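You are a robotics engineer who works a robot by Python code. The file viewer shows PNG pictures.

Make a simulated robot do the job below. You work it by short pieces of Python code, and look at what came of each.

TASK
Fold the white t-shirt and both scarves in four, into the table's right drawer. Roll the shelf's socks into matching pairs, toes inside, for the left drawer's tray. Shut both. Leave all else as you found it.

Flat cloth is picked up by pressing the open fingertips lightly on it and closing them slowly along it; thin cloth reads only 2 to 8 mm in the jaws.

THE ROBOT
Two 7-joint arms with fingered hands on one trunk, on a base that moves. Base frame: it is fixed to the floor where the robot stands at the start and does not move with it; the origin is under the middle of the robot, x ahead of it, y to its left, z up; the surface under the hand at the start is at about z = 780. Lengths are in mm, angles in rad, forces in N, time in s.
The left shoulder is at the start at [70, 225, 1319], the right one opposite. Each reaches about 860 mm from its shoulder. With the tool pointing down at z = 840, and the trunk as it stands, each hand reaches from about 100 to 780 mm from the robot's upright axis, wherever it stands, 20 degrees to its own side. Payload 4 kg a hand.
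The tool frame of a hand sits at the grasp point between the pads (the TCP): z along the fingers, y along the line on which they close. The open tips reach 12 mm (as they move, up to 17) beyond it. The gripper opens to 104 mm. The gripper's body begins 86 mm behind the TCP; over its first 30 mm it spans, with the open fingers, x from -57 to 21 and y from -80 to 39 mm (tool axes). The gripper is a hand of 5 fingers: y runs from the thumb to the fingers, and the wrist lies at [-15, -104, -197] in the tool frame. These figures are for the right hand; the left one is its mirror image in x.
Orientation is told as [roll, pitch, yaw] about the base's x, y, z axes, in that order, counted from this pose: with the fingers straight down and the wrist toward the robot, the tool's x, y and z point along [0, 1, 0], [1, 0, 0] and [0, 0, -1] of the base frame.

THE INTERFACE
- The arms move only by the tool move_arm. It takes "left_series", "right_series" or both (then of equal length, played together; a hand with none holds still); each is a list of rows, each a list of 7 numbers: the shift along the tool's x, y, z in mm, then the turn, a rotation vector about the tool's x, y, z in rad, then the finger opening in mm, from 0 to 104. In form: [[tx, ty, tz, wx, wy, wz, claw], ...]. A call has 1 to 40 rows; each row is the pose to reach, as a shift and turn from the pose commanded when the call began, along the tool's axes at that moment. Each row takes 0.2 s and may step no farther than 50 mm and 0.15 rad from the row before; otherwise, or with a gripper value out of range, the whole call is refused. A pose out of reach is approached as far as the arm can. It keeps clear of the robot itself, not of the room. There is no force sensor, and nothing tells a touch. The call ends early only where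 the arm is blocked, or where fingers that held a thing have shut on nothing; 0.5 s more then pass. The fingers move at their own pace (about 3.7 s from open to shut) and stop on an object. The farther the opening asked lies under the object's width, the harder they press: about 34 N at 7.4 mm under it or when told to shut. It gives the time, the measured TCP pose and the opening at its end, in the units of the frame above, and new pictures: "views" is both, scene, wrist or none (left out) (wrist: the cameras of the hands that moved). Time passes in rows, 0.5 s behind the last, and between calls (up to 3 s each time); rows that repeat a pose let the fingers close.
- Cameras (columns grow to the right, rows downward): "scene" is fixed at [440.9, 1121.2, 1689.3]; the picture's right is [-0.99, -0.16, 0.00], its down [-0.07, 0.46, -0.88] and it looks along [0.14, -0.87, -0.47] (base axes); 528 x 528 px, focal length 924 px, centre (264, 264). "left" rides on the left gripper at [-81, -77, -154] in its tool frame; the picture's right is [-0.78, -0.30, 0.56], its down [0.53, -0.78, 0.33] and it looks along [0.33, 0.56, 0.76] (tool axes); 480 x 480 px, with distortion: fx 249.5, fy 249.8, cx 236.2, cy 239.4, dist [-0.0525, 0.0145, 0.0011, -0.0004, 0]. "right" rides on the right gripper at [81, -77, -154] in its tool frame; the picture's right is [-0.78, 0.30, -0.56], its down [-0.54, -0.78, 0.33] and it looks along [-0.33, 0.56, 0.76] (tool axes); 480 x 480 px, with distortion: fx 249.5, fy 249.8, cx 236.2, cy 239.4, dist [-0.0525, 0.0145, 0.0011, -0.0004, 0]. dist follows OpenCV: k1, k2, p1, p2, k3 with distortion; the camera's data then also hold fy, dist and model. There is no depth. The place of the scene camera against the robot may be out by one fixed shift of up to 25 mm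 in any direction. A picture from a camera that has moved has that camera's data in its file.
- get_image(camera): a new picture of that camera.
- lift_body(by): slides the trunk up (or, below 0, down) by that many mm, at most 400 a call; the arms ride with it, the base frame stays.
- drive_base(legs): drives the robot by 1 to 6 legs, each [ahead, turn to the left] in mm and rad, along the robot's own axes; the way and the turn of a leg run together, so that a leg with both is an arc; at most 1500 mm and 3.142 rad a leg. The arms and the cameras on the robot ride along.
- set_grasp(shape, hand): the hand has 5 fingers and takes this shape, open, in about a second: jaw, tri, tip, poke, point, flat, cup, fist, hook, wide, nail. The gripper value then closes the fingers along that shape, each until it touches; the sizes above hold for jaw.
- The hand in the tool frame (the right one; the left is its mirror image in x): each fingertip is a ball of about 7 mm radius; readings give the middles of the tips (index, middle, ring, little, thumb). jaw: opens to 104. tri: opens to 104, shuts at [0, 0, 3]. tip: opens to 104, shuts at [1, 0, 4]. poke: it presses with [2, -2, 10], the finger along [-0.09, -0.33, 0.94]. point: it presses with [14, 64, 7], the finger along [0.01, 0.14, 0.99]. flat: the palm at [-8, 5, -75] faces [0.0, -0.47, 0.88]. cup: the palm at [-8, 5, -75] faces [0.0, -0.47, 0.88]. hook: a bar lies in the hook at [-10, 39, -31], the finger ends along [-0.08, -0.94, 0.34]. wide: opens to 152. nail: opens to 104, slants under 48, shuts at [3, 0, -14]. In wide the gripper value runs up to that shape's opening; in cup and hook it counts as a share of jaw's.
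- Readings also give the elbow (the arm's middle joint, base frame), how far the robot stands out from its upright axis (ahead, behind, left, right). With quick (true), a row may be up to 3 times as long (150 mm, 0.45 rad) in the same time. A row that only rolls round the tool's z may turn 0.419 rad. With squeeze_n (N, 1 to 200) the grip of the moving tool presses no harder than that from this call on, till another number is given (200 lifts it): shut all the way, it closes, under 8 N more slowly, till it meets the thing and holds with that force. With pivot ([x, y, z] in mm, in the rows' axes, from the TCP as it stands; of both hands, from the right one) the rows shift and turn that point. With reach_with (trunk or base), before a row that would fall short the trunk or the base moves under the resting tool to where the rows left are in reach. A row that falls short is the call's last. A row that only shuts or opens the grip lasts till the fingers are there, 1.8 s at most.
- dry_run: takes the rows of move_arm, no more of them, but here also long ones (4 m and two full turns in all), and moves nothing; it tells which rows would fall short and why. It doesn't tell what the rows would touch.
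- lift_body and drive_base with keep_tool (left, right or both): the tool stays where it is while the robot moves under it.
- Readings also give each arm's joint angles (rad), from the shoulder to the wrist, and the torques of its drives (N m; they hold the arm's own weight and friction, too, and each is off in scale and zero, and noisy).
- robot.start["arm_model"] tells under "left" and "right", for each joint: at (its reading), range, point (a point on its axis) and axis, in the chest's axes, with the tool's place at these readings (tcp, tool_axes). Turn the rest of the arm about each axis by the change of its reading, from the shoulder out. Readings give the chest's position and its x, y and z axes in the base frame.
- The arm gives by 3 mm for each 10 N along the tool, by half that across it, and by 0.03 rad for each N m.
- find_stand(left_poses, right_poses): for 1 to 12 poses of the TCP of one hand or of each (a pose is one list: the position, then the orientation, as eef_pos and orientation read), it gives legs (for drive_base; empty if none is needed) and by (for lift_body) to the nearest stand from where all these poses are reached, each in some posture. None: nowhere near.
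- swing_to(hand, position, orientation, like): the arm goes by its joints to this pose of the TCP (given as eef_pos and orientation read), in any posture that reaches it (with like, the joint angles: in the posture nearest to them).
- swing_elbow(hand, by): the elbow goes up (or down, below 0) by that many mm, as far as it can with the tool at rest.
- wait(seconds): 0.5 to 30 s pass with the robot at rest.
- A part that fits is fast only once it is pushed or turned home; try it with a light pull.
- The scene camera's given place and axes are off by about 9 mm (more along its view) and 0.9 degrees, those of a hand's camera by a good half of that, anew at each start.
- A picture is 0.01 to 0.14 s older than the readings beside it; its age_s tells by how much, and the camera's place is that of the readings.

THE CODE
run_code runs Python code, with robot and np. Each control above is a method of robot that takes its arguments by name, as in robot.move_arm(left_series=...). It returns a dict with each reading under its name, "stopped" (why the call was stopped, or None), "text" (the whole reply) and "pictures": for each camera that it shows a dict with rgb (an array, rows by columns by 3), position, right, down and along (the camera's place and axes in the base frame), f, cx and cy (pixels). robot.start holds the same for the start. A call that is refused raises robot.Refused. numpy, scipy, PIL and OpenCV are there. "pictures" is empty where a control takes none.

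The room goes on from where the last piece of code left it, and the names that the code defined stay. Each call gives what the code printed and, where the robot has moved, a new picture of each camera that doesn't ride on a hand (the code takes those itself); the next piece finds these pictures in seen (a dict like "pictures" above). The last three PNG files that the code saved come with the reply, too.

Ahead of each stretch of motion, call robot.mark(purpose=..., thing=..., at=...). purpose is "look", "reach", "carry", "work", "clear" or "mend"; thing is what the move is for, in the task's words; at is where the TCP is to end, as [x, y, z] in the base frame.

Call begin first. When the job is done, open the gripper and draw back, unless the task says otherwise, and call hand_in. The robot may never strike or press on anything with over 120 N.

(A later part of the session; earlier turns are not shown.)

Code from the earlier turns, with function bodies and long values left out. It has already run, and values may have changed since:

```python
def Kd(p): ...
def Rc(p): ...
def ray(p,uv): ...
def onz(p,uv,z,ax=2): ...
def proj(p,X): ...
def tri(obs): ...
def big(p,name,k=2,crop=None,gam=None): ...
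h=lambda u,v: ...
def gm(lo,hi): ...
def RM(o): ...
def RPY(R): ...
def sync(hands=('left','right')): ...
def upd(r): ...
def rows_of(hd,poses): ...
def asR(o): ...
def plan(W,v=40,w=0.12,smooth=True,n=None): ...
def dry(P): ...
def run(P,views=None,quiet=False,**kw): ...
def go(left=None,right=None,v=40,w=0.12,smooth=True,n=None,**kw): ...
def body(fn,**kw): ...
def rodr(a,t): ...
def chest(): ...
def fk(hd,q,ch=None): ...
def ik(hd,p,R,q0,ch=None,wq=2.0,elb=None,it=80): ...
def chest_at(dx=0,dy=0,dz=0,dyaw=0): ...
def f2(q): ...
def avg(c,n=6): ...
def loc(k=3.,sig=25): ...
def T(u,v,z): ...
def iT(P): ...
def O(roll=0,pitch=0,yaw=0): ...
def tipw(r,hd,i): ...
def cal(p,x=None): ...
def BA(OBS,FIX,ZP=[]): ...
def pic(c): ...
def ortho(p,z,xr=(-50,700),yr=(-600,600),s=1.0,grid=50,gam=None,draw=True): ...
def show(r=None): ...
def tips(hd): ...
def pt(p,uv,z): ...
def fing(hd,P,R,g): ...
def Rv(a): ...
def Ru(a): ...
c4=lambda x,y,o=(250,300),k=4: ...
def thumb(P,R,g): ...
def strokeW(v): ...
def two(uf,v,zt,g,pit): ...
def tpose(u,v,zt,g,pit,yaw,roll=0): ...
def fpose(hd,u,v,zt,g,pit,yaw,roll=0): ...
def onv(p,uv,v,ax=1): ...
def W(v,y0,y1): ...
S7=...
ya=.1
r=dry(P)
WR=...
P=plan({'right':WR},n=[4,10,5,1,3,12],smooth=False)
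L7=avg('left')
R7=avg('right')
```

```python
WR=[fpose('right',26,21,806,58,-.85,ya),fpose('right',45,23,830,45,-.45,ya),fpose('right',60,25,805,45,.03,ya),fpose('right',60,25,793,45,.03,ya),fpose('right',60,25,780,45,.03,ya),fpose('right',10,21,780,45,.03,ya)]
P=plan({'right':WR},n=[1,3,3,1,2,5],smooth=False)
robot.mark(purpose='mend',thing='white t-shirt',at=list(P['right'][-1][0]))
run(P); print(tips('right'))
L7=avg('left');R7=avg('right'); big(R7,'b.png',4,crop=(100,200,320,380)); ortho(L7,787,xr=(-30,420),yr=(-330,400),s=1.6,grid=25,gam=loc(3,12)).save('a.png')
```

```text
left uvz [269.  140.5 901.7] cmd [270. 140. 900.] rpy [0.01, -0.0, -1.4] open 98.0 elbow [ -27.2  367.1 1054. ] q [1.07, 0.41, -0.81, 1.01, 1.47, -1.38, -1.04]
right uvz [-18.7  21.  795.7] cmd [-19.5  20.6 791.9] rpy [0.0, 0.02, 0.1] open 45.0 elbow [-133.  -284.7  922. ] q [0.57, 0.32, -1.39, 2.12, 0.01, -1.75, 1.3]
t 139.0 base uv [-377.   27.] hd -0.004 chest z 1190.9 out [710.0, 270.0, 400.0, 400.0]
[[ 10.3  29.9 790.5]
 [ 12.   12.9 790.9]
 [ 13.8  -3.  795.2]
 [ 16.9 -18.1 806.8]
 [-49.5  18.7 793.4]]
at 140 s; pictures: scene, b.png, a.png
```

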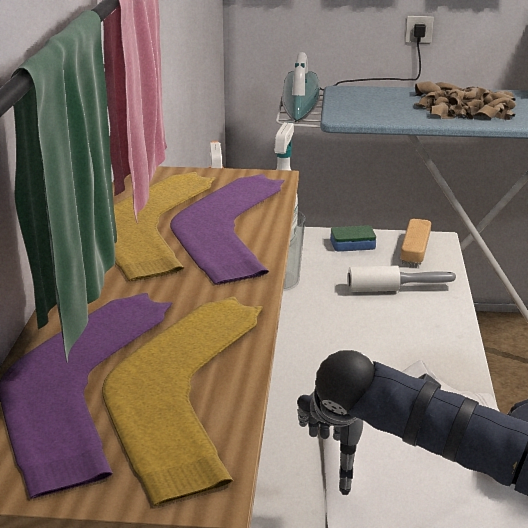

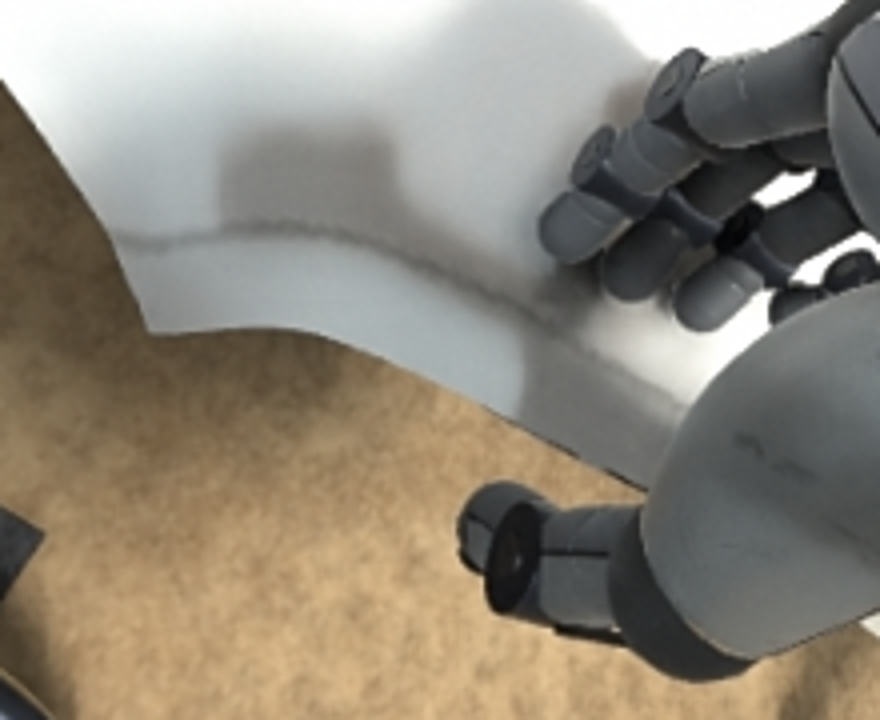

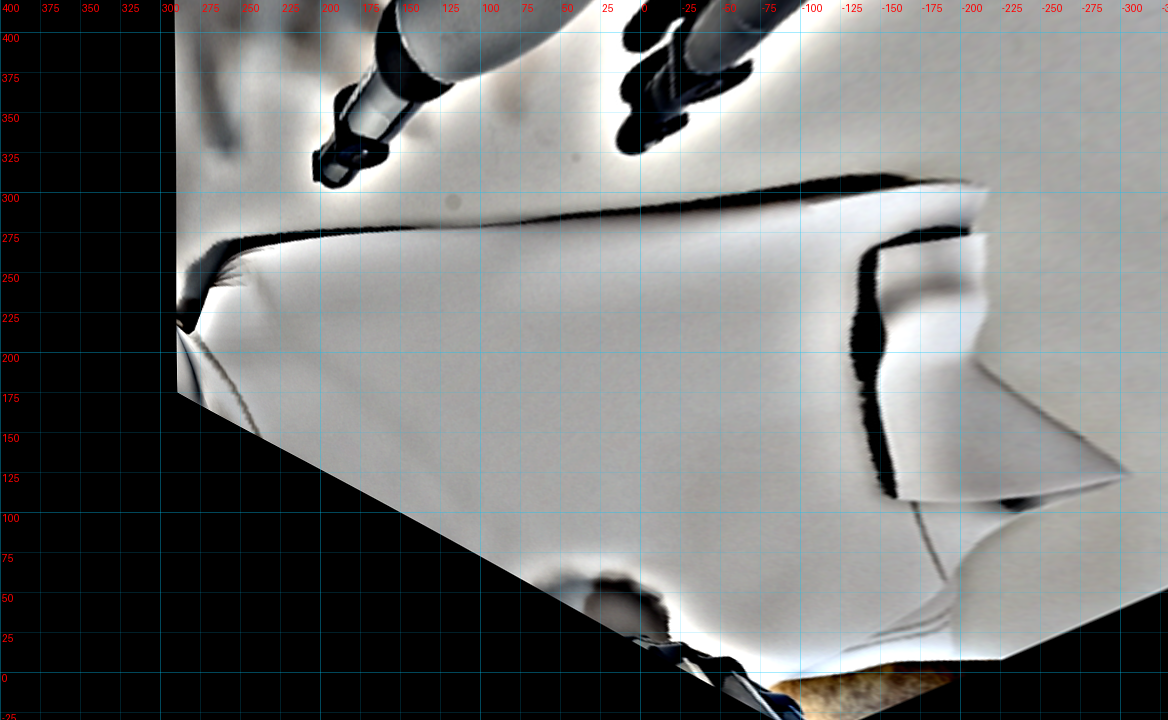

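```python
WR=[fpose('right',10,21,783,45,-.2,ya),fpose('right',10,21,784,45,-.85,ya),fpose('right',5,21,784.5,22,-.85,ya),fpose('right',1,21,785,0,-.85,ya),fpose('right',1,21,785,0,-.85,ya)]
WL=[(T(262,90,860),O(0,0,-1.48),100),(T(258,42,812),O(0,0,-1.5),100),(T(258,42,800),None,100),(T(258,42,790),None,100),(None,None,100)]
P=plan({'left':WL,'right':WR},n=[2,5,5,5,2],smooth=False)
r=dry(P)
if 'short' not in r['text']:
    robot.mark(purpose='reach',thing='white t-shirt',at=list(T(258,42,790)))
    run(P); print(tips('right'),tips('left'))
    R7=avg('right'); big(R7,'b.png',4,crop=(100,200,320,380))
    go([(T(258,42,792),None,50),(T(258,42,793),None,0),(None,None,0)],n=[11,11,2],smooth=False); print(tips('left'))
    L7=avg('left'); big(L7,'a.png',gam=loc(2,15))
```

```text
20 rows: every row is in reach
left fingertips at the last pose, as now bent (base frame): [[506.0, 9.0, 787.0], [524.0, 7.0, 788.0], [541.0, 9.0, 791.0], [555.0, 13.0, 811.0], [496.0, 119.0, 790.0]]
right fingertips at the last pose, as now bent (base frame): [[262.0, 32.0, 809.0], [265.0, 16.0, 809.0], [266.0, -1.0, 813.0], [261.0, -17.0, 822.0], [224.0, 19.0, 765.0]]
left uvz [257.9  41.6 795. ] cmd [258.  42. 790.] rpy [0.01, -0.01, -1.5] open 96.0 elbow [ -22.5  284.5 1022. ] q [1.0, 0.15, -0.88, 0.75, 1.41, -1.2, -1.22]
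right uvz [ -8.   23.4 791. ] cmd [ -6.8  22.7 789.4] rpy [-0.0, -0.85, 0.1] open 7.2 elbow [-174.9 -294.6  902. ] q [0.45, 0.35, -1.8, 1.87, -1.12, -1.64, 1.69]
t 144.2 base uv [-377.1   27. ] hd -0.004 chest z 1191.2 out [700.0, 270.0, 320.0, 400.0]
[[  5.   31.8 798.4]
 [  2.7  13.2 796.8]
 [  1.   -3.7 797. ]
 [ -7.3 -19.7 805.1]
 [ -9.7  25.8 792.5]] [[256.1 -13.  791.4]
 [273.4 -13.5 791.9]
 [289.9 -14.3 794.4]
 [305.4 -10.6 814.3]
 [254.4  99.7 792.5]]
left uvz [258.3  42.8 796.6] cmd [258.  42. 793.] rpy [0.01, 0.0, -1.5] open 5.7 elbow [ -21.5  284.5 1023. ] q [1.0, 0.15, -0.88, 0.75, 1.4, -1.21, -1.21]
right uvz [ -8.1  23.3 791.2] cmd [ -6.8  22.7 789.4] rpy [-0.01, -0.85, 0.1] open 4.9 elbow [-174.9 -294.6  902. ] q [0.45, 0.35, -1.8, 1.87, -1.12, -1.64, 1.69]
t 154.3 base uv [-377.1   27. ] hd -0.004 chest z 1191.1 out [700.0, 270.0, 320.0, 400.0]
[[254.8  28.3 791.5]
 [270.9  33.8 793.9]
 [286.1  39.8 796.3]
 [301.9  39.3 808.9]
 [258.8  44.3 797.8]]
at 155 s; pictures: scene, b.png, a.png
```

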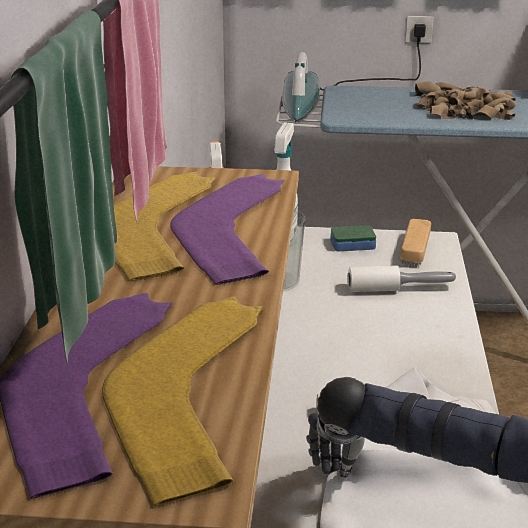

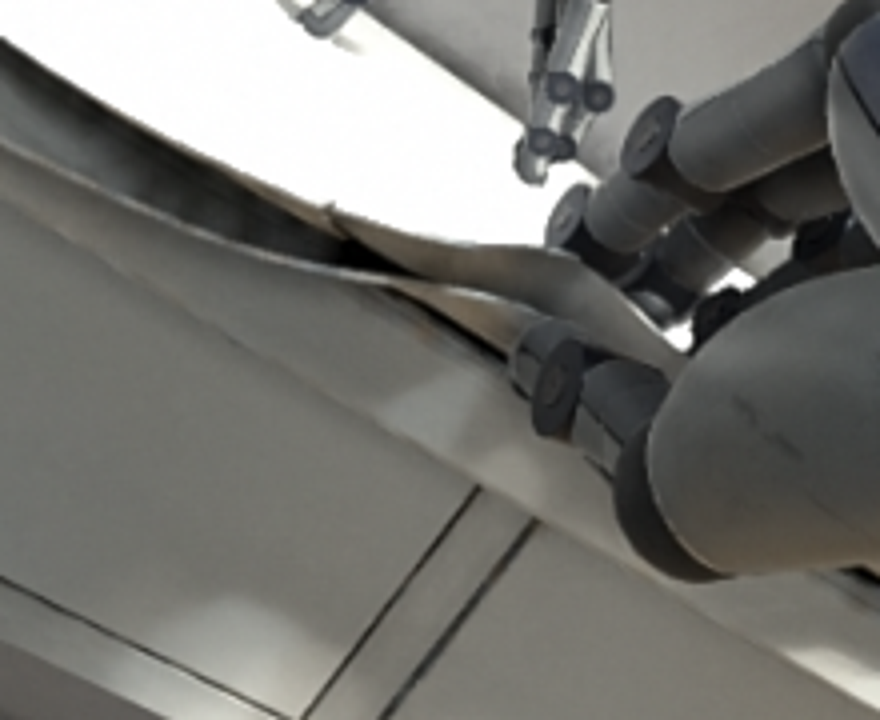

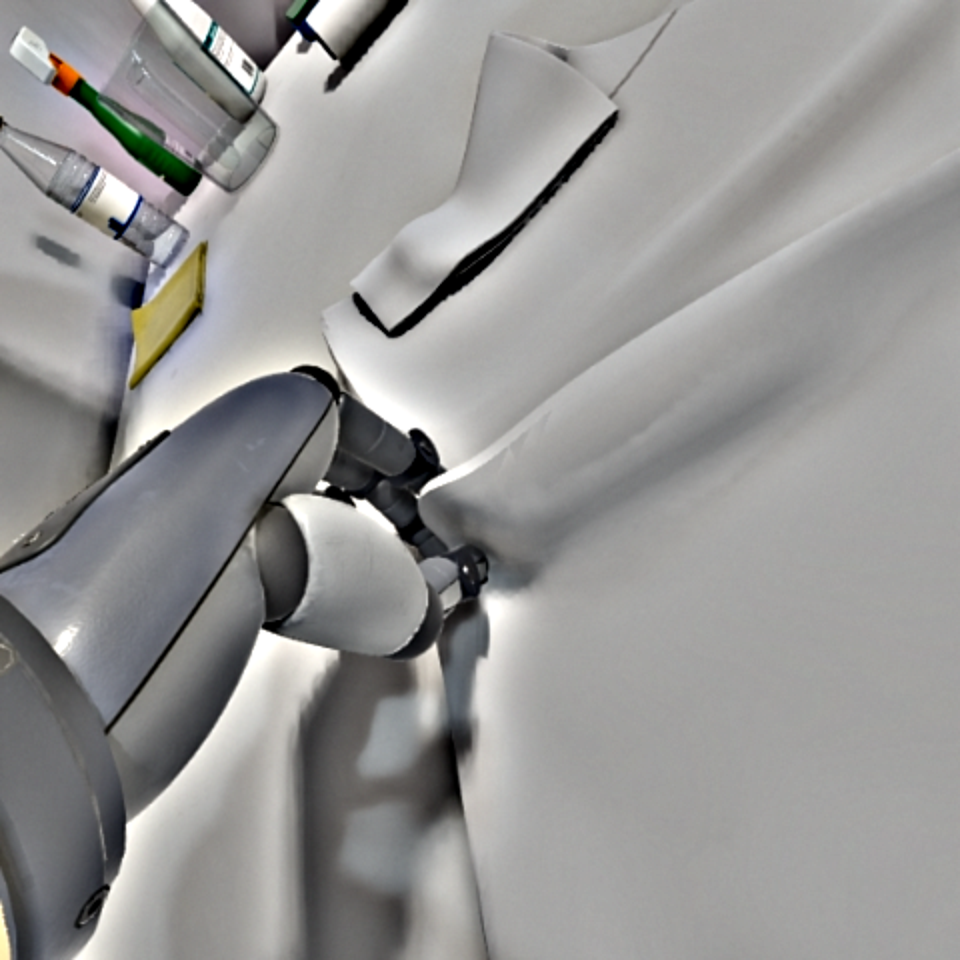

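```python
robot.mark(purpose='work',thing='white t-shirt',at=list(T(258,42,850)))
go([(T(258,42,850),None,0)],[(T(-3,23,875),O(0,-.85,.1),0)],v=22)
L7=avg('left');R7=avg('right'); big(L7,'a.png',gam=loc(2,15)); big(R7,'b.png')
```

```text
left uvz [257.1  42.7 851.8] cmd [258.  42. 850.] rpy [0.01, 0.0, -1.5] open 4.0 elbow [ -17.   303.2 1036. ] q [1.04, 0.21, -0.87, 0.91, 1.39, -1.29, -1.07]
right uvz [ -4.2  23.1 876.6] cmd [ -3.  23. 875.] rpy [0.0, -0.85, 0.1] open 4.8 elbow [-156. -297.  912.] q [0.51, 0.36, -1.75, 2.13, -1.06, -1.71, 1.45]
t 155.9 base uv [-377.1   27. ] hd -0.004 chest z 1191.0 out [700.0, 270.0, 340.0, 410.0]
at 157 s; pictures: scene, a.png, b.png
```

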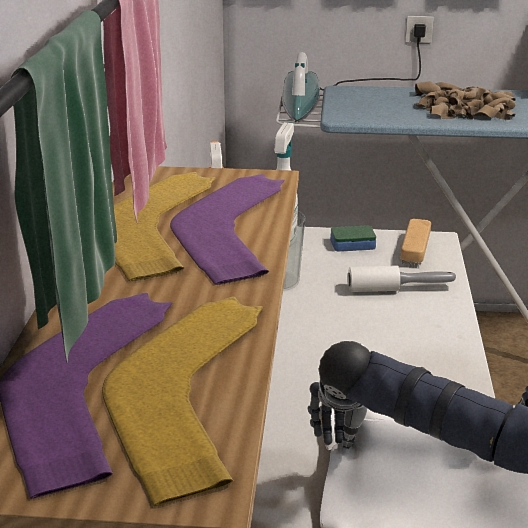

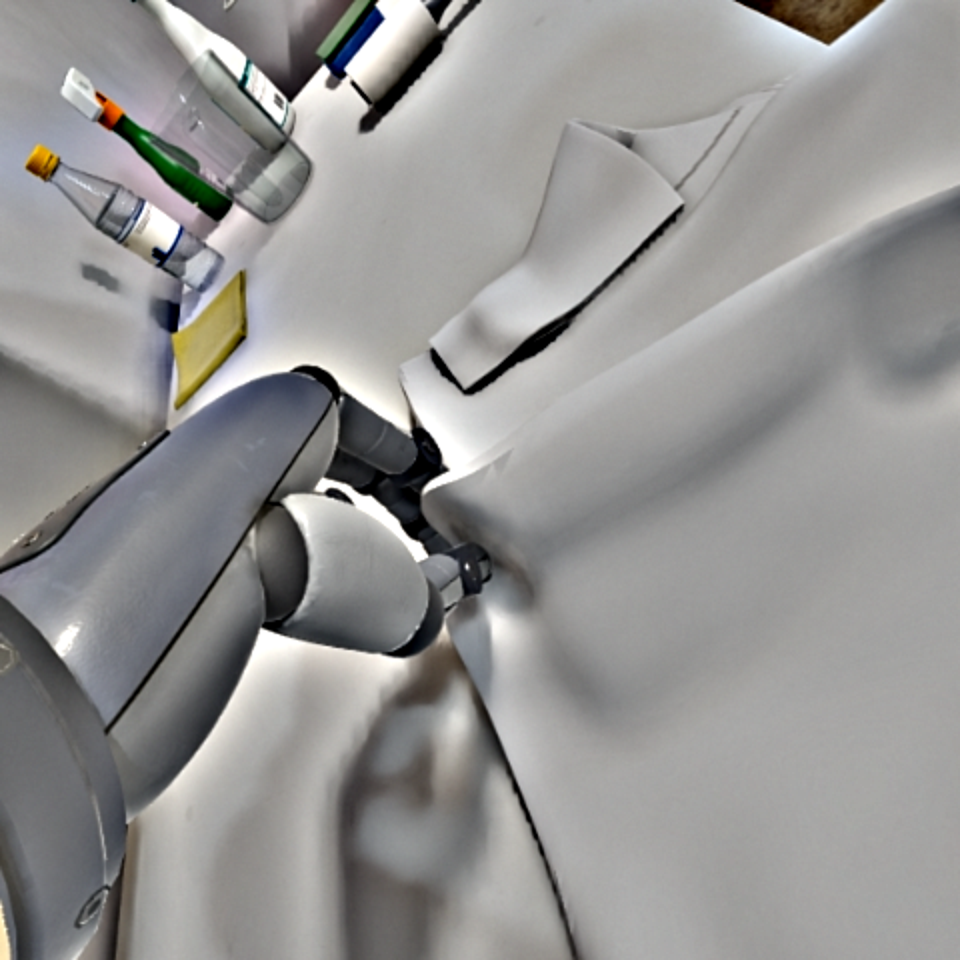

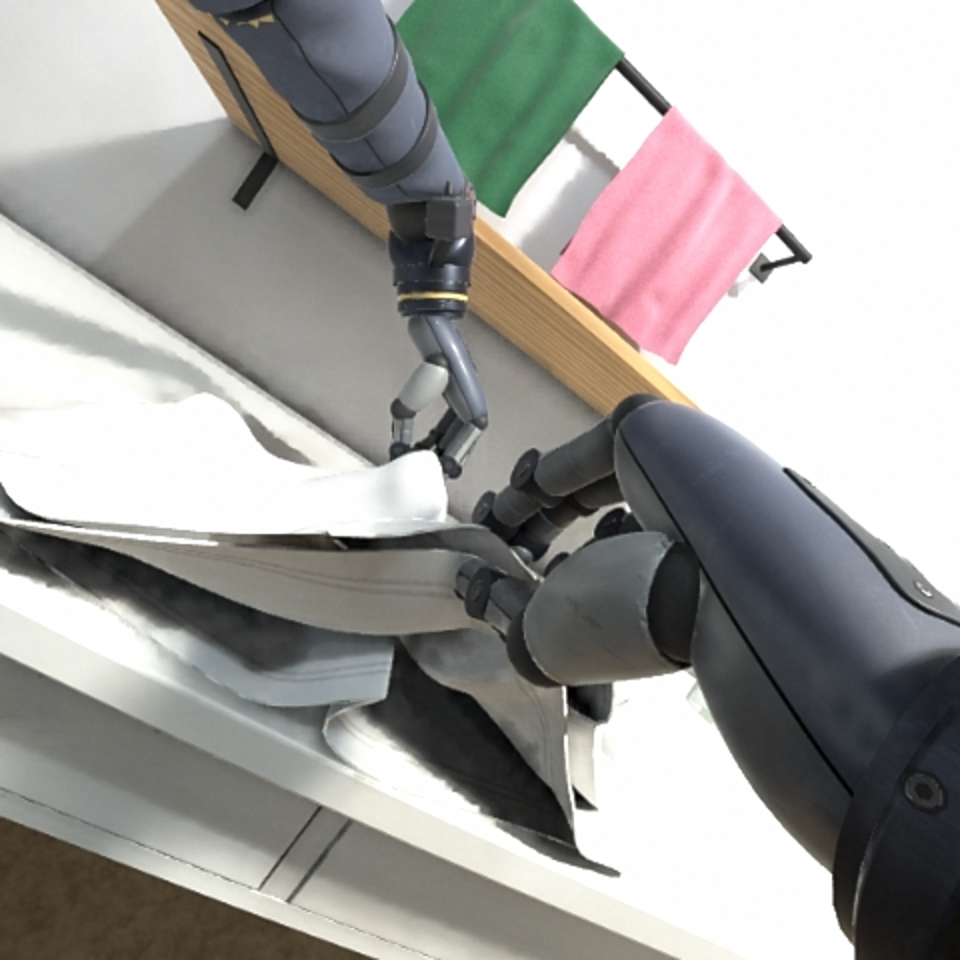

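```python
big(R7,'a.png',6,crop=(90,260,330,450))
for n_,xy in dict(archtop=(360,703),archtop2=(385,698),archleft=(328,706),archfootR=(335,755),left=(260,703),left2=(150,640),right=(470,822),rightend=(615,875),tableedge=(330,770),te2=(450,835)).items():
    print(n_,'z782',pt(R7,h(*xy),782),'u=10',onv(R7,h(*xy),10,0),'u=25',onv(R7,h(*xy),25,0))
print(iT(R7['position']))
```

```text
archtop z782 [ 42.7  14.2 782. ] u=10 [ 10.   25.3 802.8] u=25 [ 25.   20.2 793.3]
archtop2 z782 [ 57.   -0.1 782. ] u=10 [ 10.   17.7 810.1] u=25 [ 25.   12.  801.1]
archleft z782 [ 29.   30.3 782. ] u=10 [ 10.   35.7 794.9] u=25 [ 25.   31.4 784.7]
archfootR z782 [  2.6  23.  782. ] u=10 [ 10.   20.3 776.2] u=25 [ 25.   14.8 764.5]
left z782 [ 10.1  59.5 782. ] u=10 [ 10.   59.6 782.1] u=25 [ 25.   57.2 770.9]
left2 z782 [ 13.2 109.  782. ] u=10 [ 10.  108.6 784.4] u=25 [ 25.  110.2 773.3]
right z782 [  1.5 -46.3 782. ] u=10 [ 10.  -52.7 775.4] u=25 [ 25.  -64.  763.6]
rightend z782 [  11.1 -141.4  782. ] u=10 [  10.  -140.   782.8] u=25 [  25.  -158.4  771.6]
tableedge z782 [ -6.2  24.1 782. ] u=10 [ 10.   18.  768.7] u=25 [ 25.   12.3 756.5]
te2 z782 [-10.3 -33.8 782. ] u=10 [ 10.  -48.7 764.9] u=25 [ 25.  -59.7 752.3]
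[-177.4   88.8  922.2]
at 157 s; pictures: a.png
```

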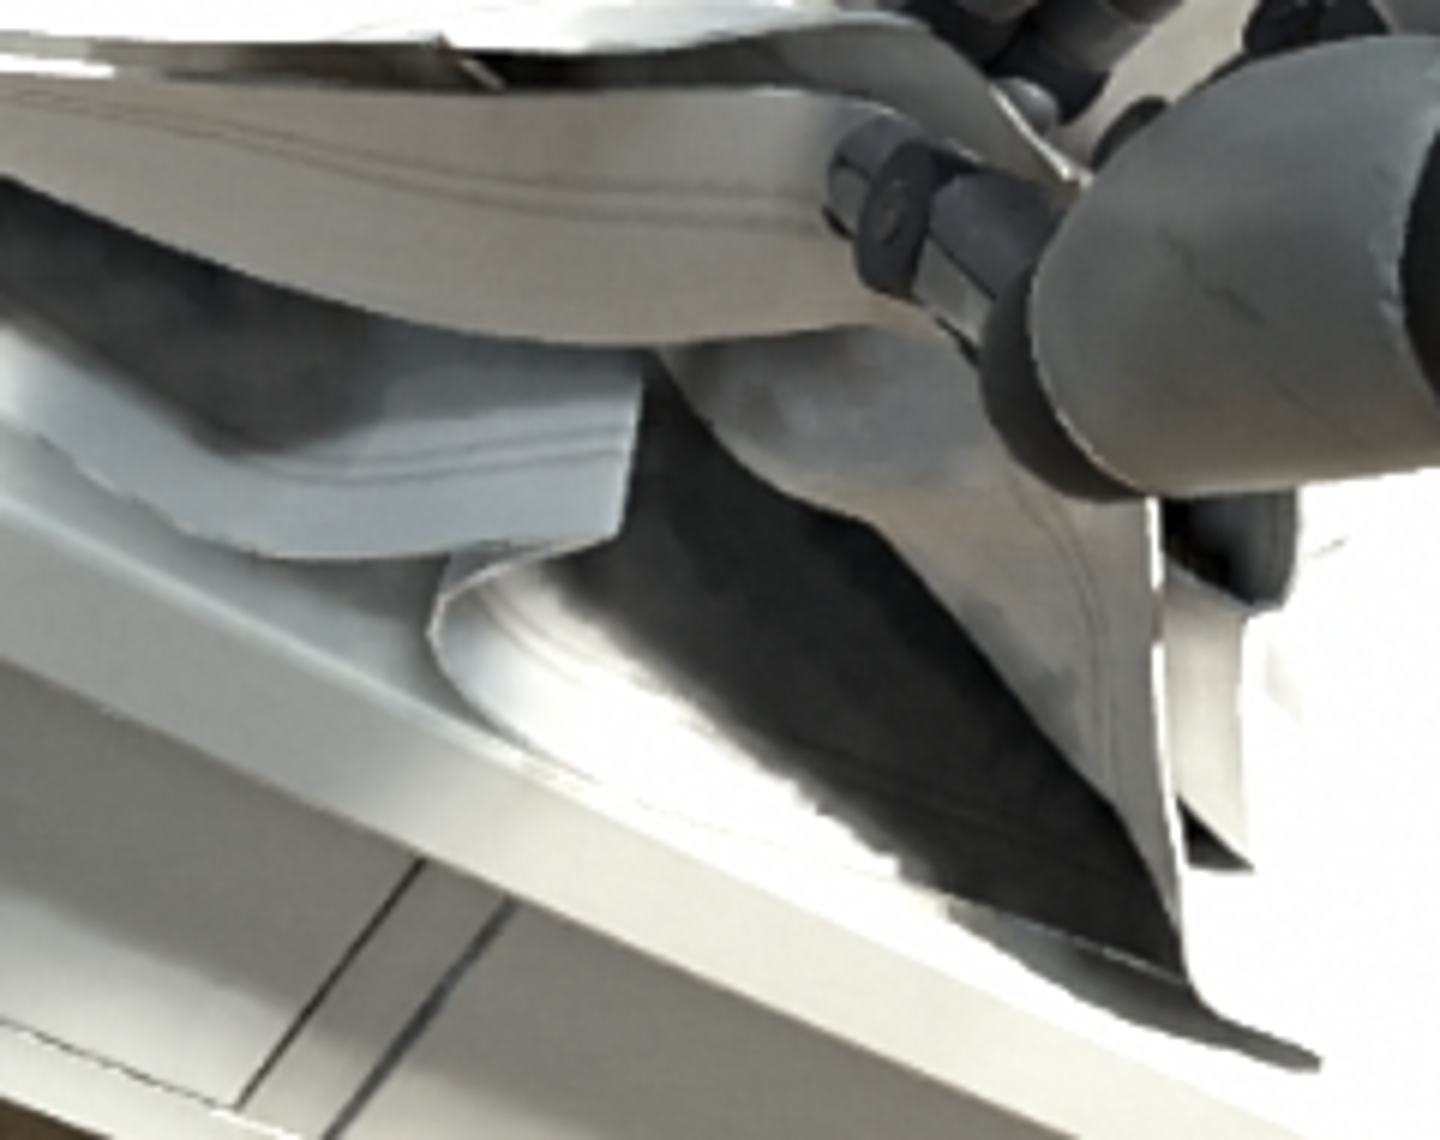

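```python
WR=[tpose(-10,30,812,0,-.9,.1),tpose(-13,35,782.5,45,-.9,.1),tpose(-13,36,782,45,-.9,.1),tpose(22,38,781.5,45,-.9,.1)]
WL=[(T(250,42,822),None,0)]+[(None,None,0)]*3
P=plan({'left':WL,'right':WR},n=[3,9,1,4],smooth=False)
r=dry(P)
if 'short' not in r['text']:
    robot.mark(purpose='mend',thing='white t-shirt',at=list(P['right'][-1][0]))
    run(P); print(tips('right'))
    R7=avg('right'); big(R7,'a.png',5,crop=(90,200,330,420))
```

```text
17 rows: every row is in reach
left fingertips at the last pose, as now bent (base frame): [[491.0, 47.0, 819.0], [508.0, 52.0, 820.0], [524.0, 62.0, 824.0], [540.0, 62.0, 836.0], [495.0, 62.0, 825.0]]
right fingertips at the last pose, as now bent (base frame): [[297.0, 51.0, 824.0], [296.0, 35.0, 821.0], [292.0, 16.0, 818.0], [287.0, 0.0, 827.0], [284.0, 46.0, 816.0]]
left uvz [249.9  42.8 824. ] cmd [250.  42. 822.] rpy [0.01, 0.0, -1.5] open 4.0 elbow [ -22.9  304.6 1026. ] q [1.01, 0.22, -0.91, 0.9, 1.41, -1.24, -1.1]
right uvz [ 37.4  39.7 816. ] cmd [ 38.2  39.6 814.3] rpy [0.0, -0.9, 0.1] open 44.5 elbow [-149.9 -282.4  910. ] q [0.53, 0.31, -1.75, 1.84, -1.07, -1.6, 1.67]
t 160.6 base uv [-377.1   27. ] hd -0.004 chest z 1190.9 out [690.0, 270.0, 340.0, 390.0]
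[[ 58.2  48.4 836. ]
 [ 60.9  30.8 836.8]
 [ 59.1  12.8 838.8]
 [ 52.6  -1.2 848.1]
 [ 20.8  37.5 791. ]]
at 161 s; pictures: scene, a.png
```

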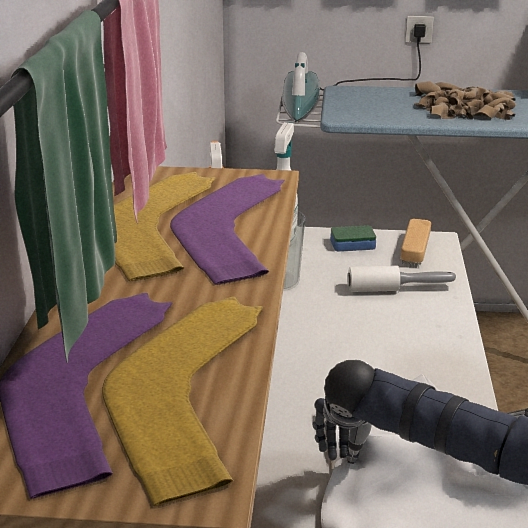

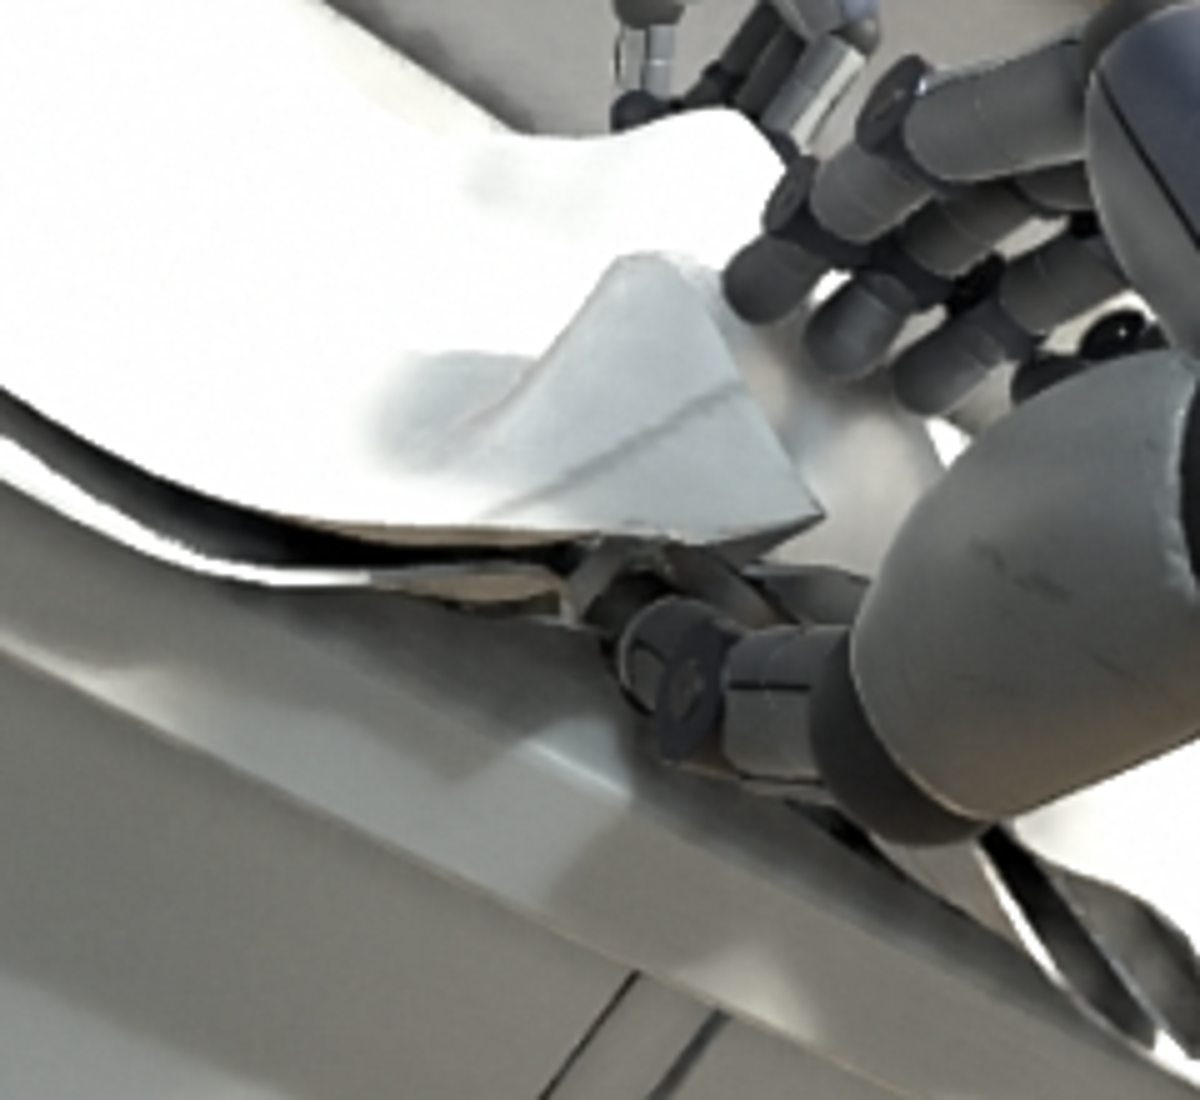

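```python
WR=[tpose(-12,36,782,55,-1.0,.1),tpose(-12,36,756,62,-1.05,.1),tpose(-12,36,756,62,-1.05,.1)]
WL=[(None,None,0),(T(240,42,812),None,0),(T(188,40,810),None,0)]
P=plan({'left':WL,'right':WR},n=[3,3,5],smooth=False)
r=dry(P)
if 'short' not in r['text']:
    run(P); print(tips('right'))
    R7=avg('right'); big(R7,'a.png',5,crop=(90,200,330,420)); L7=avg('left'); big(L7,'b.png',gam=loc(2,15))
```

```text
11 rows: every row is in reach
left fingertips at the last pose, as now bent (base frame): [[430.0, 40.0, 807.0], [446.0, 45.0, 808.0], [463.0, 55.0, 812.0], [478.0, 55.0, 824.0], [433.0, 56.0, 813.0]]
right fingertips at the last pose, as now bent (base frame): [[268.0, 47.0, 822.0], [272.0, 31.0, 823.0], [271.0, 13.0, 825.0], [264.0, -2.0, 833.0], [240.0, 36.0, 772.0]]
left uvz [187.6  41.6 811.6] cmd [188.  40. 810.] rpy [0.01, 0.0, -1.5] open 4.2 elbow [-58.6 349.5 993. ] q [0.86, 0.35, -0.93, 1.27, 1.35, -1.2, -0.9]
right uvz [  3.4  37.7 799.4] cmd [  4.4  37.6 798.3] rpy [-0.01, -1.05, 0.1] open 61.2 elbow [-171.3 -273.8  897. ] q [0.46, 0.29, -1.84, 1.71, -1.29, -1.68, 1.78]
t 163.2 base uv [-377.1   27. ] hd -0.004 chest z 1191.0 out [630.0, 270.0, 380.0, 380.0]
[[ 24.6  46.1 829. ]
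 [ 25.5  29.4 829. ]
 [ 24.6  11.9 832.4]
 [ 17.4  -4.3 840.8]
 [-12.   35.9 764.7]]
at 164 s; pictures: scene, a.png, b.png
```

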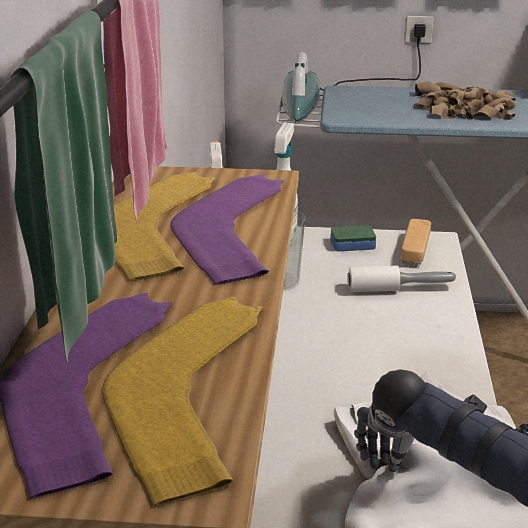

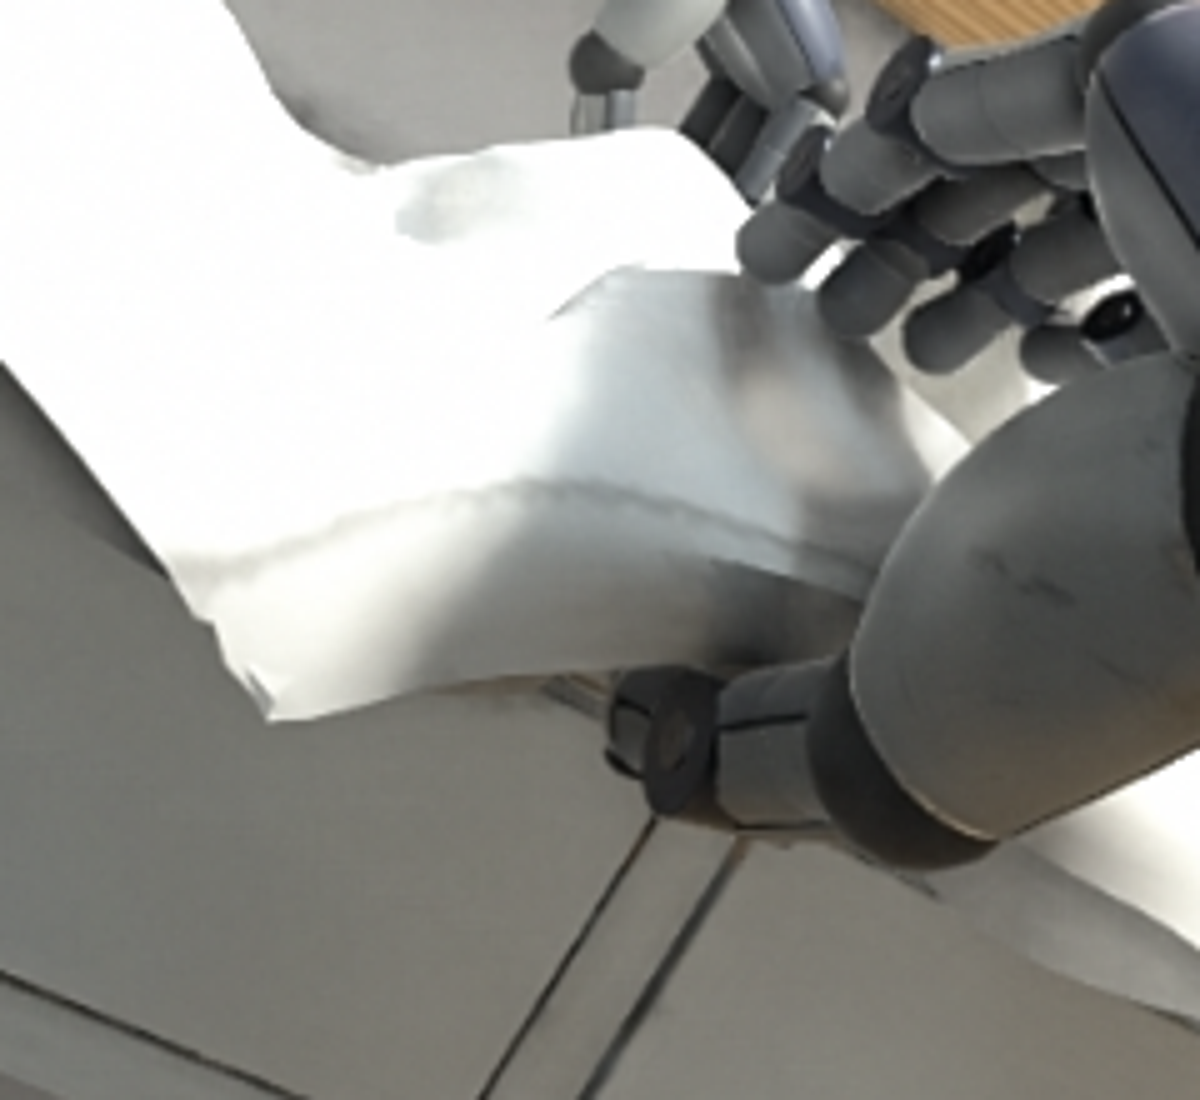

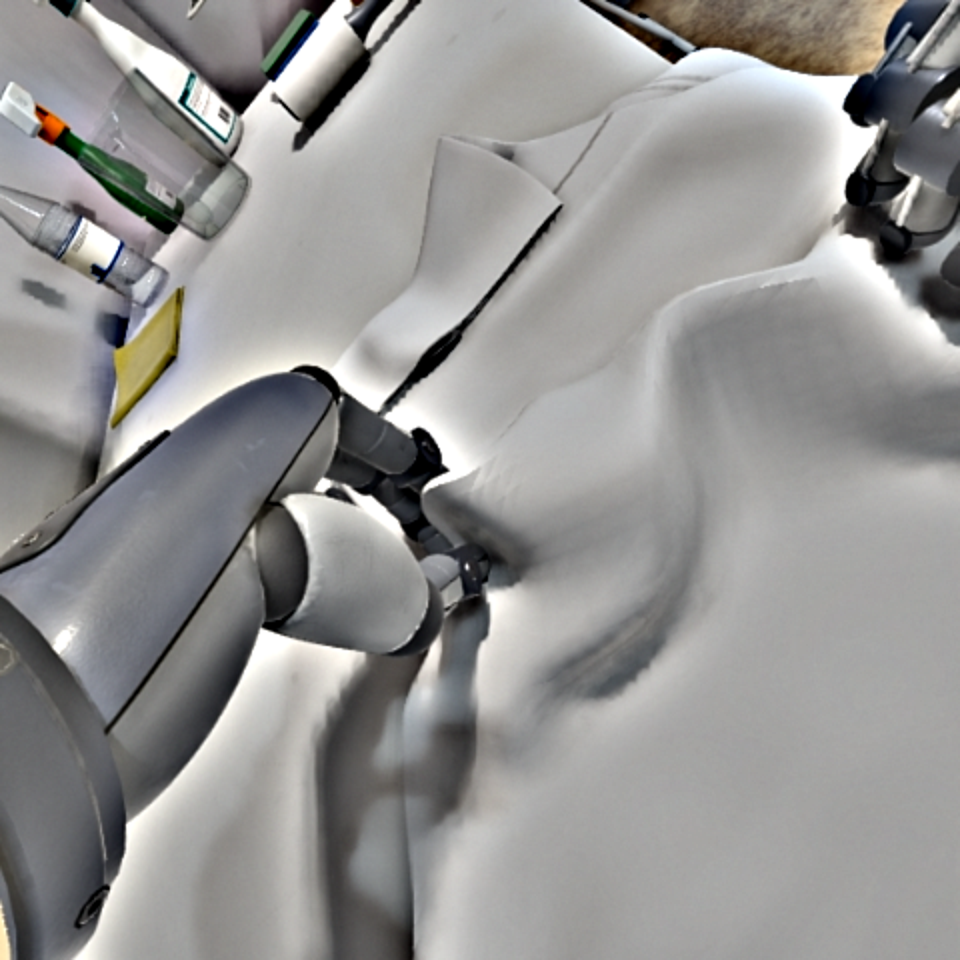

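```python
WR=[tpose(-12,34,738,75,-1.1,.1),tpose(-8,34,741,75,-1.1,.1),tpose(-8.5,32,770,40,-1.05,.1),tpose(-8,30,782,20,-1.0,.1),tpose(-5,30,790,0,-1.0,.1),tpose(-5,30,790,0,-1.0,.1)]
P=plan({'right':WR},n=[3,1,8,4,5,2],smooth=False)
r=dry(P)
if 'short' not in r['text']:
    run(P); print(tips('right'))
    go([(T(225,42,835),None,0)],[(T(-3,28,865),O(0,-.9,.1),0)],v=22)
    R7=avg('right'); big(R7,'a.png',2); L7=avg('left'); big(L7,'b.png',gam=loc(2,15))
```

```text
23 rows: every row is in reach
right fingertips at the last pose, as now bent (base frame): [[266.0, 40.0, 835.0], [269.0, 24.0, 835.0], [269.0, 6.0, 838.0], [263.0, -10.0, 846.0], [227.0, 27.0, 773.0]]
left uvz [187.3  41.1 811.6] cmd [188.  40. 810.] rpy [0.01, 0.0, -1.5] open 4.2 elbow [-58.6 349.5 993. ] q [0.86, 0.35, -0.93, 1.27, 1.35, -1.2, -0.9]
right uvz [ -4.1  30.5 806.1] cmd [ -3.6  30.1 805.3] rpy [-0.0, -1.0, 0.1] open 6.3 elbow [-172.1 -284.8  900. ] q [0.46, 0.32, -1.84, 1.79, -1.27, -1.68, 1.74]
t 169.3 base uv [-377.1   27. ] hd -0.004 chest z 1191.1 out [630.0, 270.0, 380.0, 390.0]
[[  4.3  36.2 814.6]
 [  5.3  19.8 813.2]
 [  6.3   3.2 813.4]
 [ -5.3 -13.  820.6]
 [ -6.5  29.8 802.4]]
left uvz [224.4  42.8 836.5] cmd [225.  42. 835.] rpy [0.01, 0.0, -1.5] open 4.0 elbow [ -36.1  328.7 1015. ] q [0.96, 0.29, -0.91, 1.11, 1.38, -1.26, -0.98]
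right uvz [ -3.7  28.1 866.1] cmd [ -3.  28. 865.] rpy [0.0, -0.9, 0.1] open 4.9 elbow [-156.8 -293.9  910. ] q [0.51, 0.35, -1.78, 2.06, -1.12, -1.7, 1.51]
t 170.5 base uv [-377.1   27. ] hd -0.004 chest z 1191.0 out [660.0, 270.0, 360.0, 400.0]
at 171 s; pictures: scene, a.png, b.png
```

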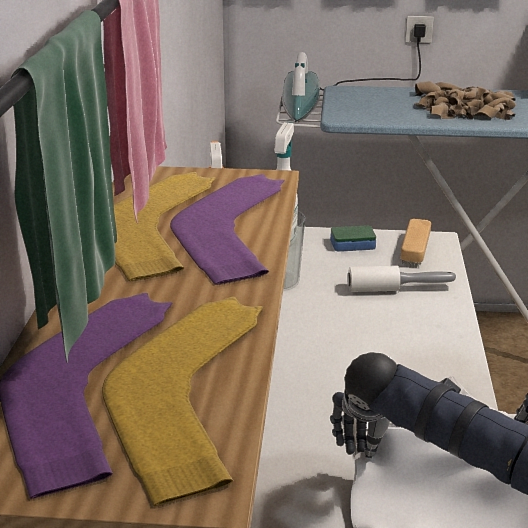

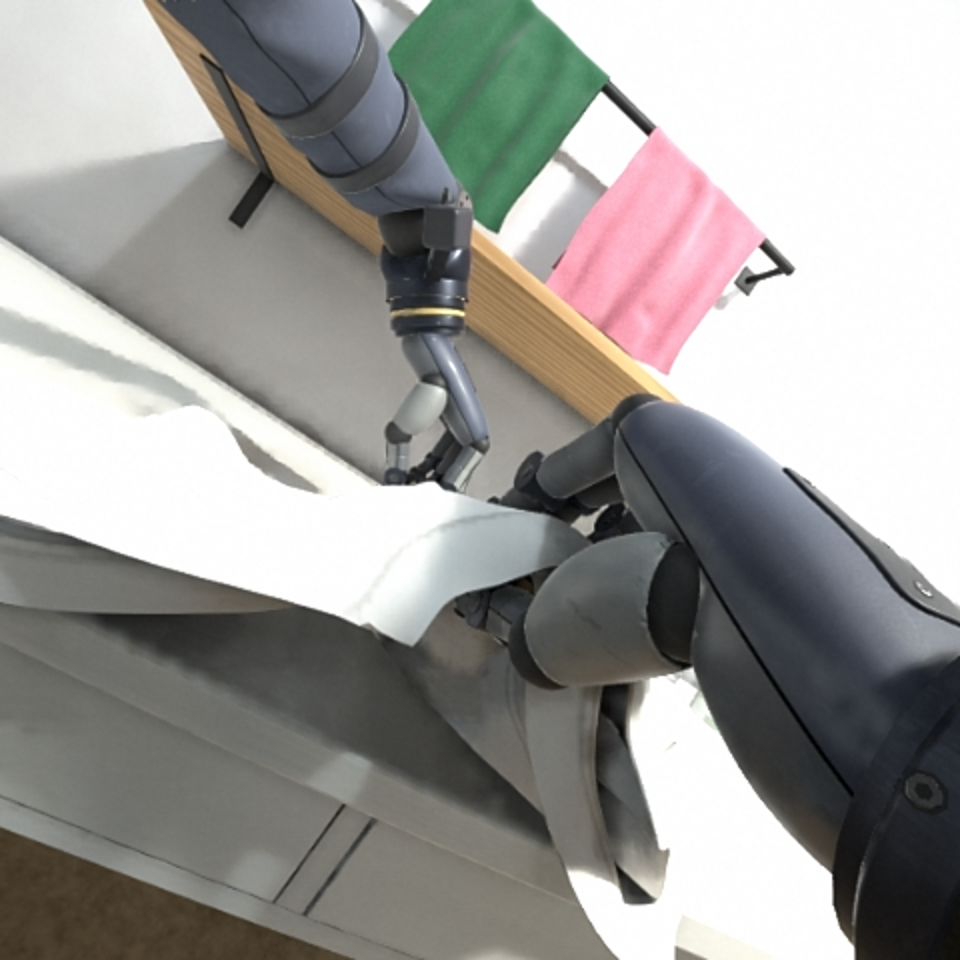

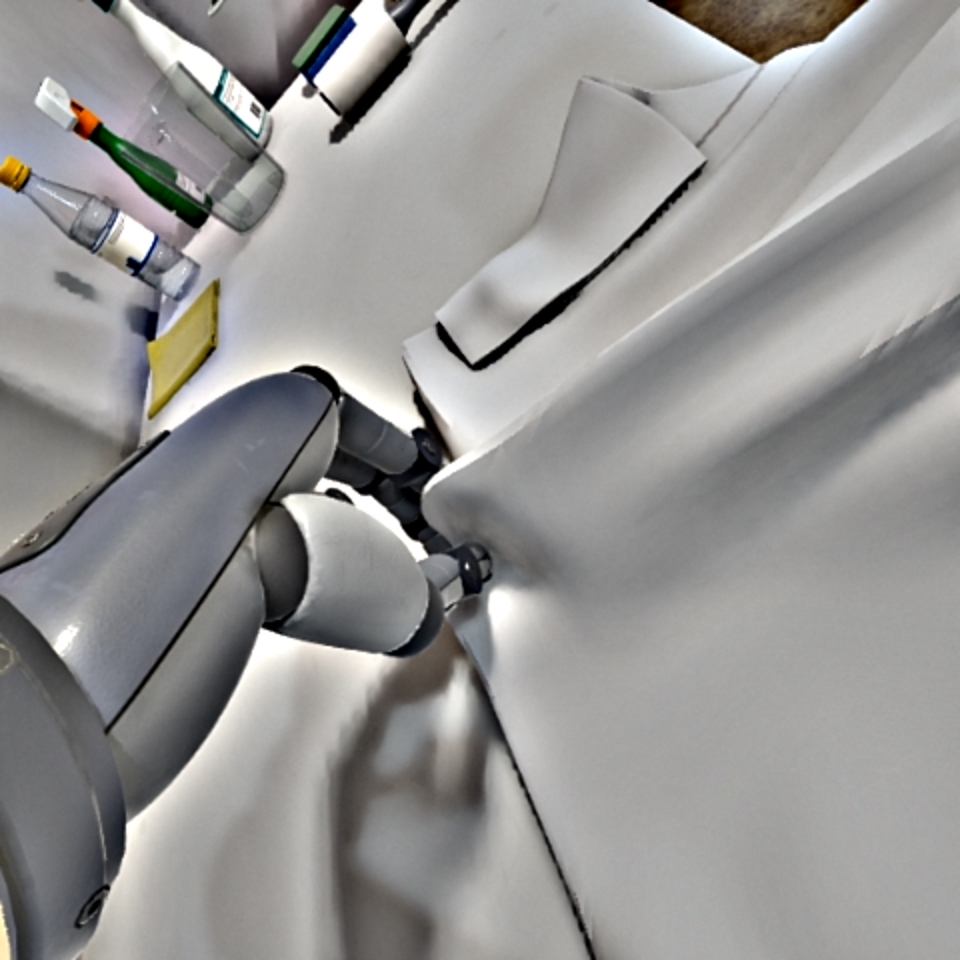

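```python
def hand_spheres(hd,g):
    s=1 if hd=='right' else -1; a=g/2+7
    S=[(x,a,z,8) for x,z in((6,4),(-11,4),(-27,0),(-42,-13))]+[(0,-a-1,3,8),(0,-a*.6-18,-30,11),(0,-45,-70,18)]
    S+=[(x,a*.6+22,-32,10) for x in(10,-10,-28,-45)]+[(x,30,-85,14) for x in(8,-15,-42)]+[(x,-15,-105,22) for x in(0,-32)]
    S+=[(-15,-60,-140,42),(-15,-104,-197,47),(81,-77,-154,24)]
    S=np.array(S,float); S[:,0]*=s; return S
BOX={'shelf':([355,-404,1075],[690,496,1098]),'wall':([675,-2000,0],[900,2000,2500]),'table':([0,-835,755],[660,825,780])}
def clear(P,names=('shelf','wall')):
    out={}
    for hd,ps in P.items():
        for i,(p,R,g) in enumerate(ps):
            S=hand_spheres(hd,g); X=iT(S[:,:3]@R.T+p)
            for n_ in names:
                lo,hi=map(np.array,BOX[n_]); d=np.linalg.norm(np.maximum(0,np.maximum(lo-X,X-hi)),axis=1)-S[:,3]
                k=hd+'-'+n_
                if k not in out or d.min()<out[k][0]: out[k]=(round(float(d.min()),1),i+1,int(d.argmin()))
    if len(P)==2:
        best=(1e9,0)
        for i,(a,b) in enumerate(zip(P['left'],P['right'])):
            A=hand_spheres('left',a[2]);B=hand_spheres('right',b[2])
            d=np.linalg.norm((A[:,:3]@a[1].T+a[0])[:,None]-(B[:,:3]@b[1].T+b[0])[None],axis=2)-A[:,3,None]-B[None,:,3]
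            if d.min()<best[0]: best=(round(float(d.min()),1),i+1)
        out['hands']=best
    print('clearance',out); return out
def pair(cu,cv,th,z,pR,yR,dL=0,hl=116,pL=0):
    d=np.array([np.cos(th),np.sin(th)])*hl
    return (T(cu+d[0],cv+d[1],z),O(0,pL,th-1.57+dL),0),(T(cu-d[0],cv-d[1],z+28),O(0,pR,yR),0)
Ws=[pair(140,60,.35,950,-.8,.35),pair(175,120,.85,1070,-.75,.75),pair(225,200,1.3,1165,-.7,1.0,pL=-.15),pair(290,265,1.57,1175,-.7,1.1,pL=-.2)]
P=plan({'left':[w[0] for w in Ws],'right':[w[1] for w in Ws]},v=28,w=.1)
clear(P); r=dry(P)
if 'short' not in r['text']:
    robot.mark(purpose='work',thing='white t-shirt',at=list(Ws[-1][0][0]))
    run(P); r=robot.wait(seconds=1.0); upd(r)
    R7=pic('right'); big(R7,'a.png',2); L7=pic('left'); big(L7,'b.png'); big(pic('scene'),'c.png')
```

```text
clearance {'left-shelf': (39.1, 8, 13), 'left-wall': (355.6, 20, 8), 'right-shelf': (108.1, 20, 2), 'right-wall': (335.2, 20, 10), 'hands': (150.3, 8)}
20 rows: right hand would fall short: row 6, 7, 8, 9 (row 6: joint 4 at its end (1 is at the shoulder); short by 11.0 mm and 0.035 rad; another posture of the arm reaches the last pose; with reach_with the robot looks for a place from which the rows are in reach)
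left fingertips at the last pose, as now bent (base frame): [[523.0, 397.0, 1174.0], [520.0, 414.0, 1175.0], [511.0, 431.0, 1177.0], [509.0, 446.0, 1189.0], [509.0, 402.0, 1177.0]]
right fingertips at the last pose, as now bent (base frame): [[527.0, 184.0, 1209.0], [540.0, 176.0, 1208.0], [555.0, 166.0, 1208.0], [566.0, 153.0, 1219.0], [526.0, 169.0, 1200.0]]
at 171 s; pictures: scene
```

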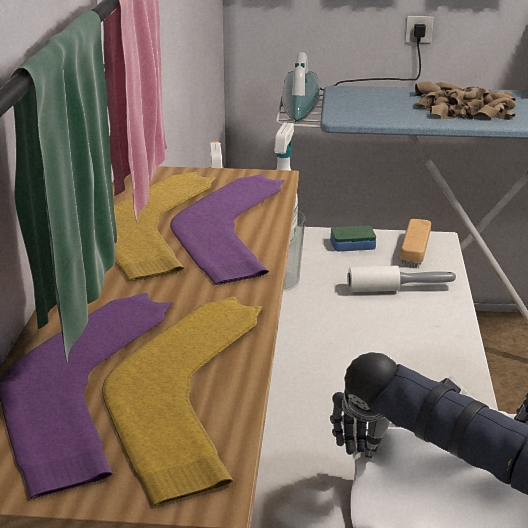

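```python
Ws=[pair(165,85,.5,935,-.75,.35),pair(205,160,1.05,1060,-.7,.75),pair(240,220,1.4,1165,-.7,1.0,pL=-.15),pair(290,265,1.57,1175,-.7,1.1,pL=-.2)]
P=plan({'left':[w[0] for w in Ws],'right':[w[1] for w in Ws]},v=28,w=.1)
clear(P); r=dry(P)
if 'short' not in r['text']:
    robot.mark(purpose='work',thing='white t-shirt',at=list(Ws[-1][0][0]))
    run(P); r=robot.wait(seconds=1.0); upd(r)
    R7=pic('right'); big(R7,'a.png',2); L7=pic('left'); big(L7,'b.png'); big(pic('scene'),'c.png')
```

```text
clearance {'left-shelf': (23.1, 8, 13), 'left-wall': (341.8, 7, 13), 'right-shelf': (108.1, 20, 2), 'right-wall': (335.2, 20, 10), 'hands': (149.7, 11)}
20 rows: every row is in reach
left fingertips at the last pose, as now bent (base frame): [[523.0, 397.0, 1174.0], [520.0, 414.0, 1175.0], [511.0, 431.0, 1177.0], [509.0, 446.0, 1189.0], [509.0, 402.0, 1177.0]]
right fingertips at the last pose, as now bent (base frame): [[527.0, 184.0, 1209.0], [540.0, 176.0, 1208.0], [555.0, 166.0, 1208.0], [566.0, 153.0, 1219.0], [526.0, 169.0, 1200.0]]
left uvz [ 288.1  382.6 1176.9] cmd [ 290.1  381.  1175. ] rpy [0.0, -0.21, -0.0] open 3.2 elbow [ -90.4  498.3 1148. ] q [1.31, 0.89, -0.64, 1.45, 0.98, -1.44, 0.3]
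right uvz [ 286.3  152.9 1204.8] cmd [ 289.9  149.  1203. ] rpy [0.0, -0.7, 1.11] open 5.1 elbow [  17. -251. 1228.] q [1.68, 0.21, -1.43, 1.17, 1.93, -0.45, -0.33]
t 175.7 base uv [-377.1   27. ] hd -0.004 chest z 1191.4 out [710.0, 270.0, 520.0, 370.0]
at 178 s; pictures: scene, a.png, b.png, c.png
```

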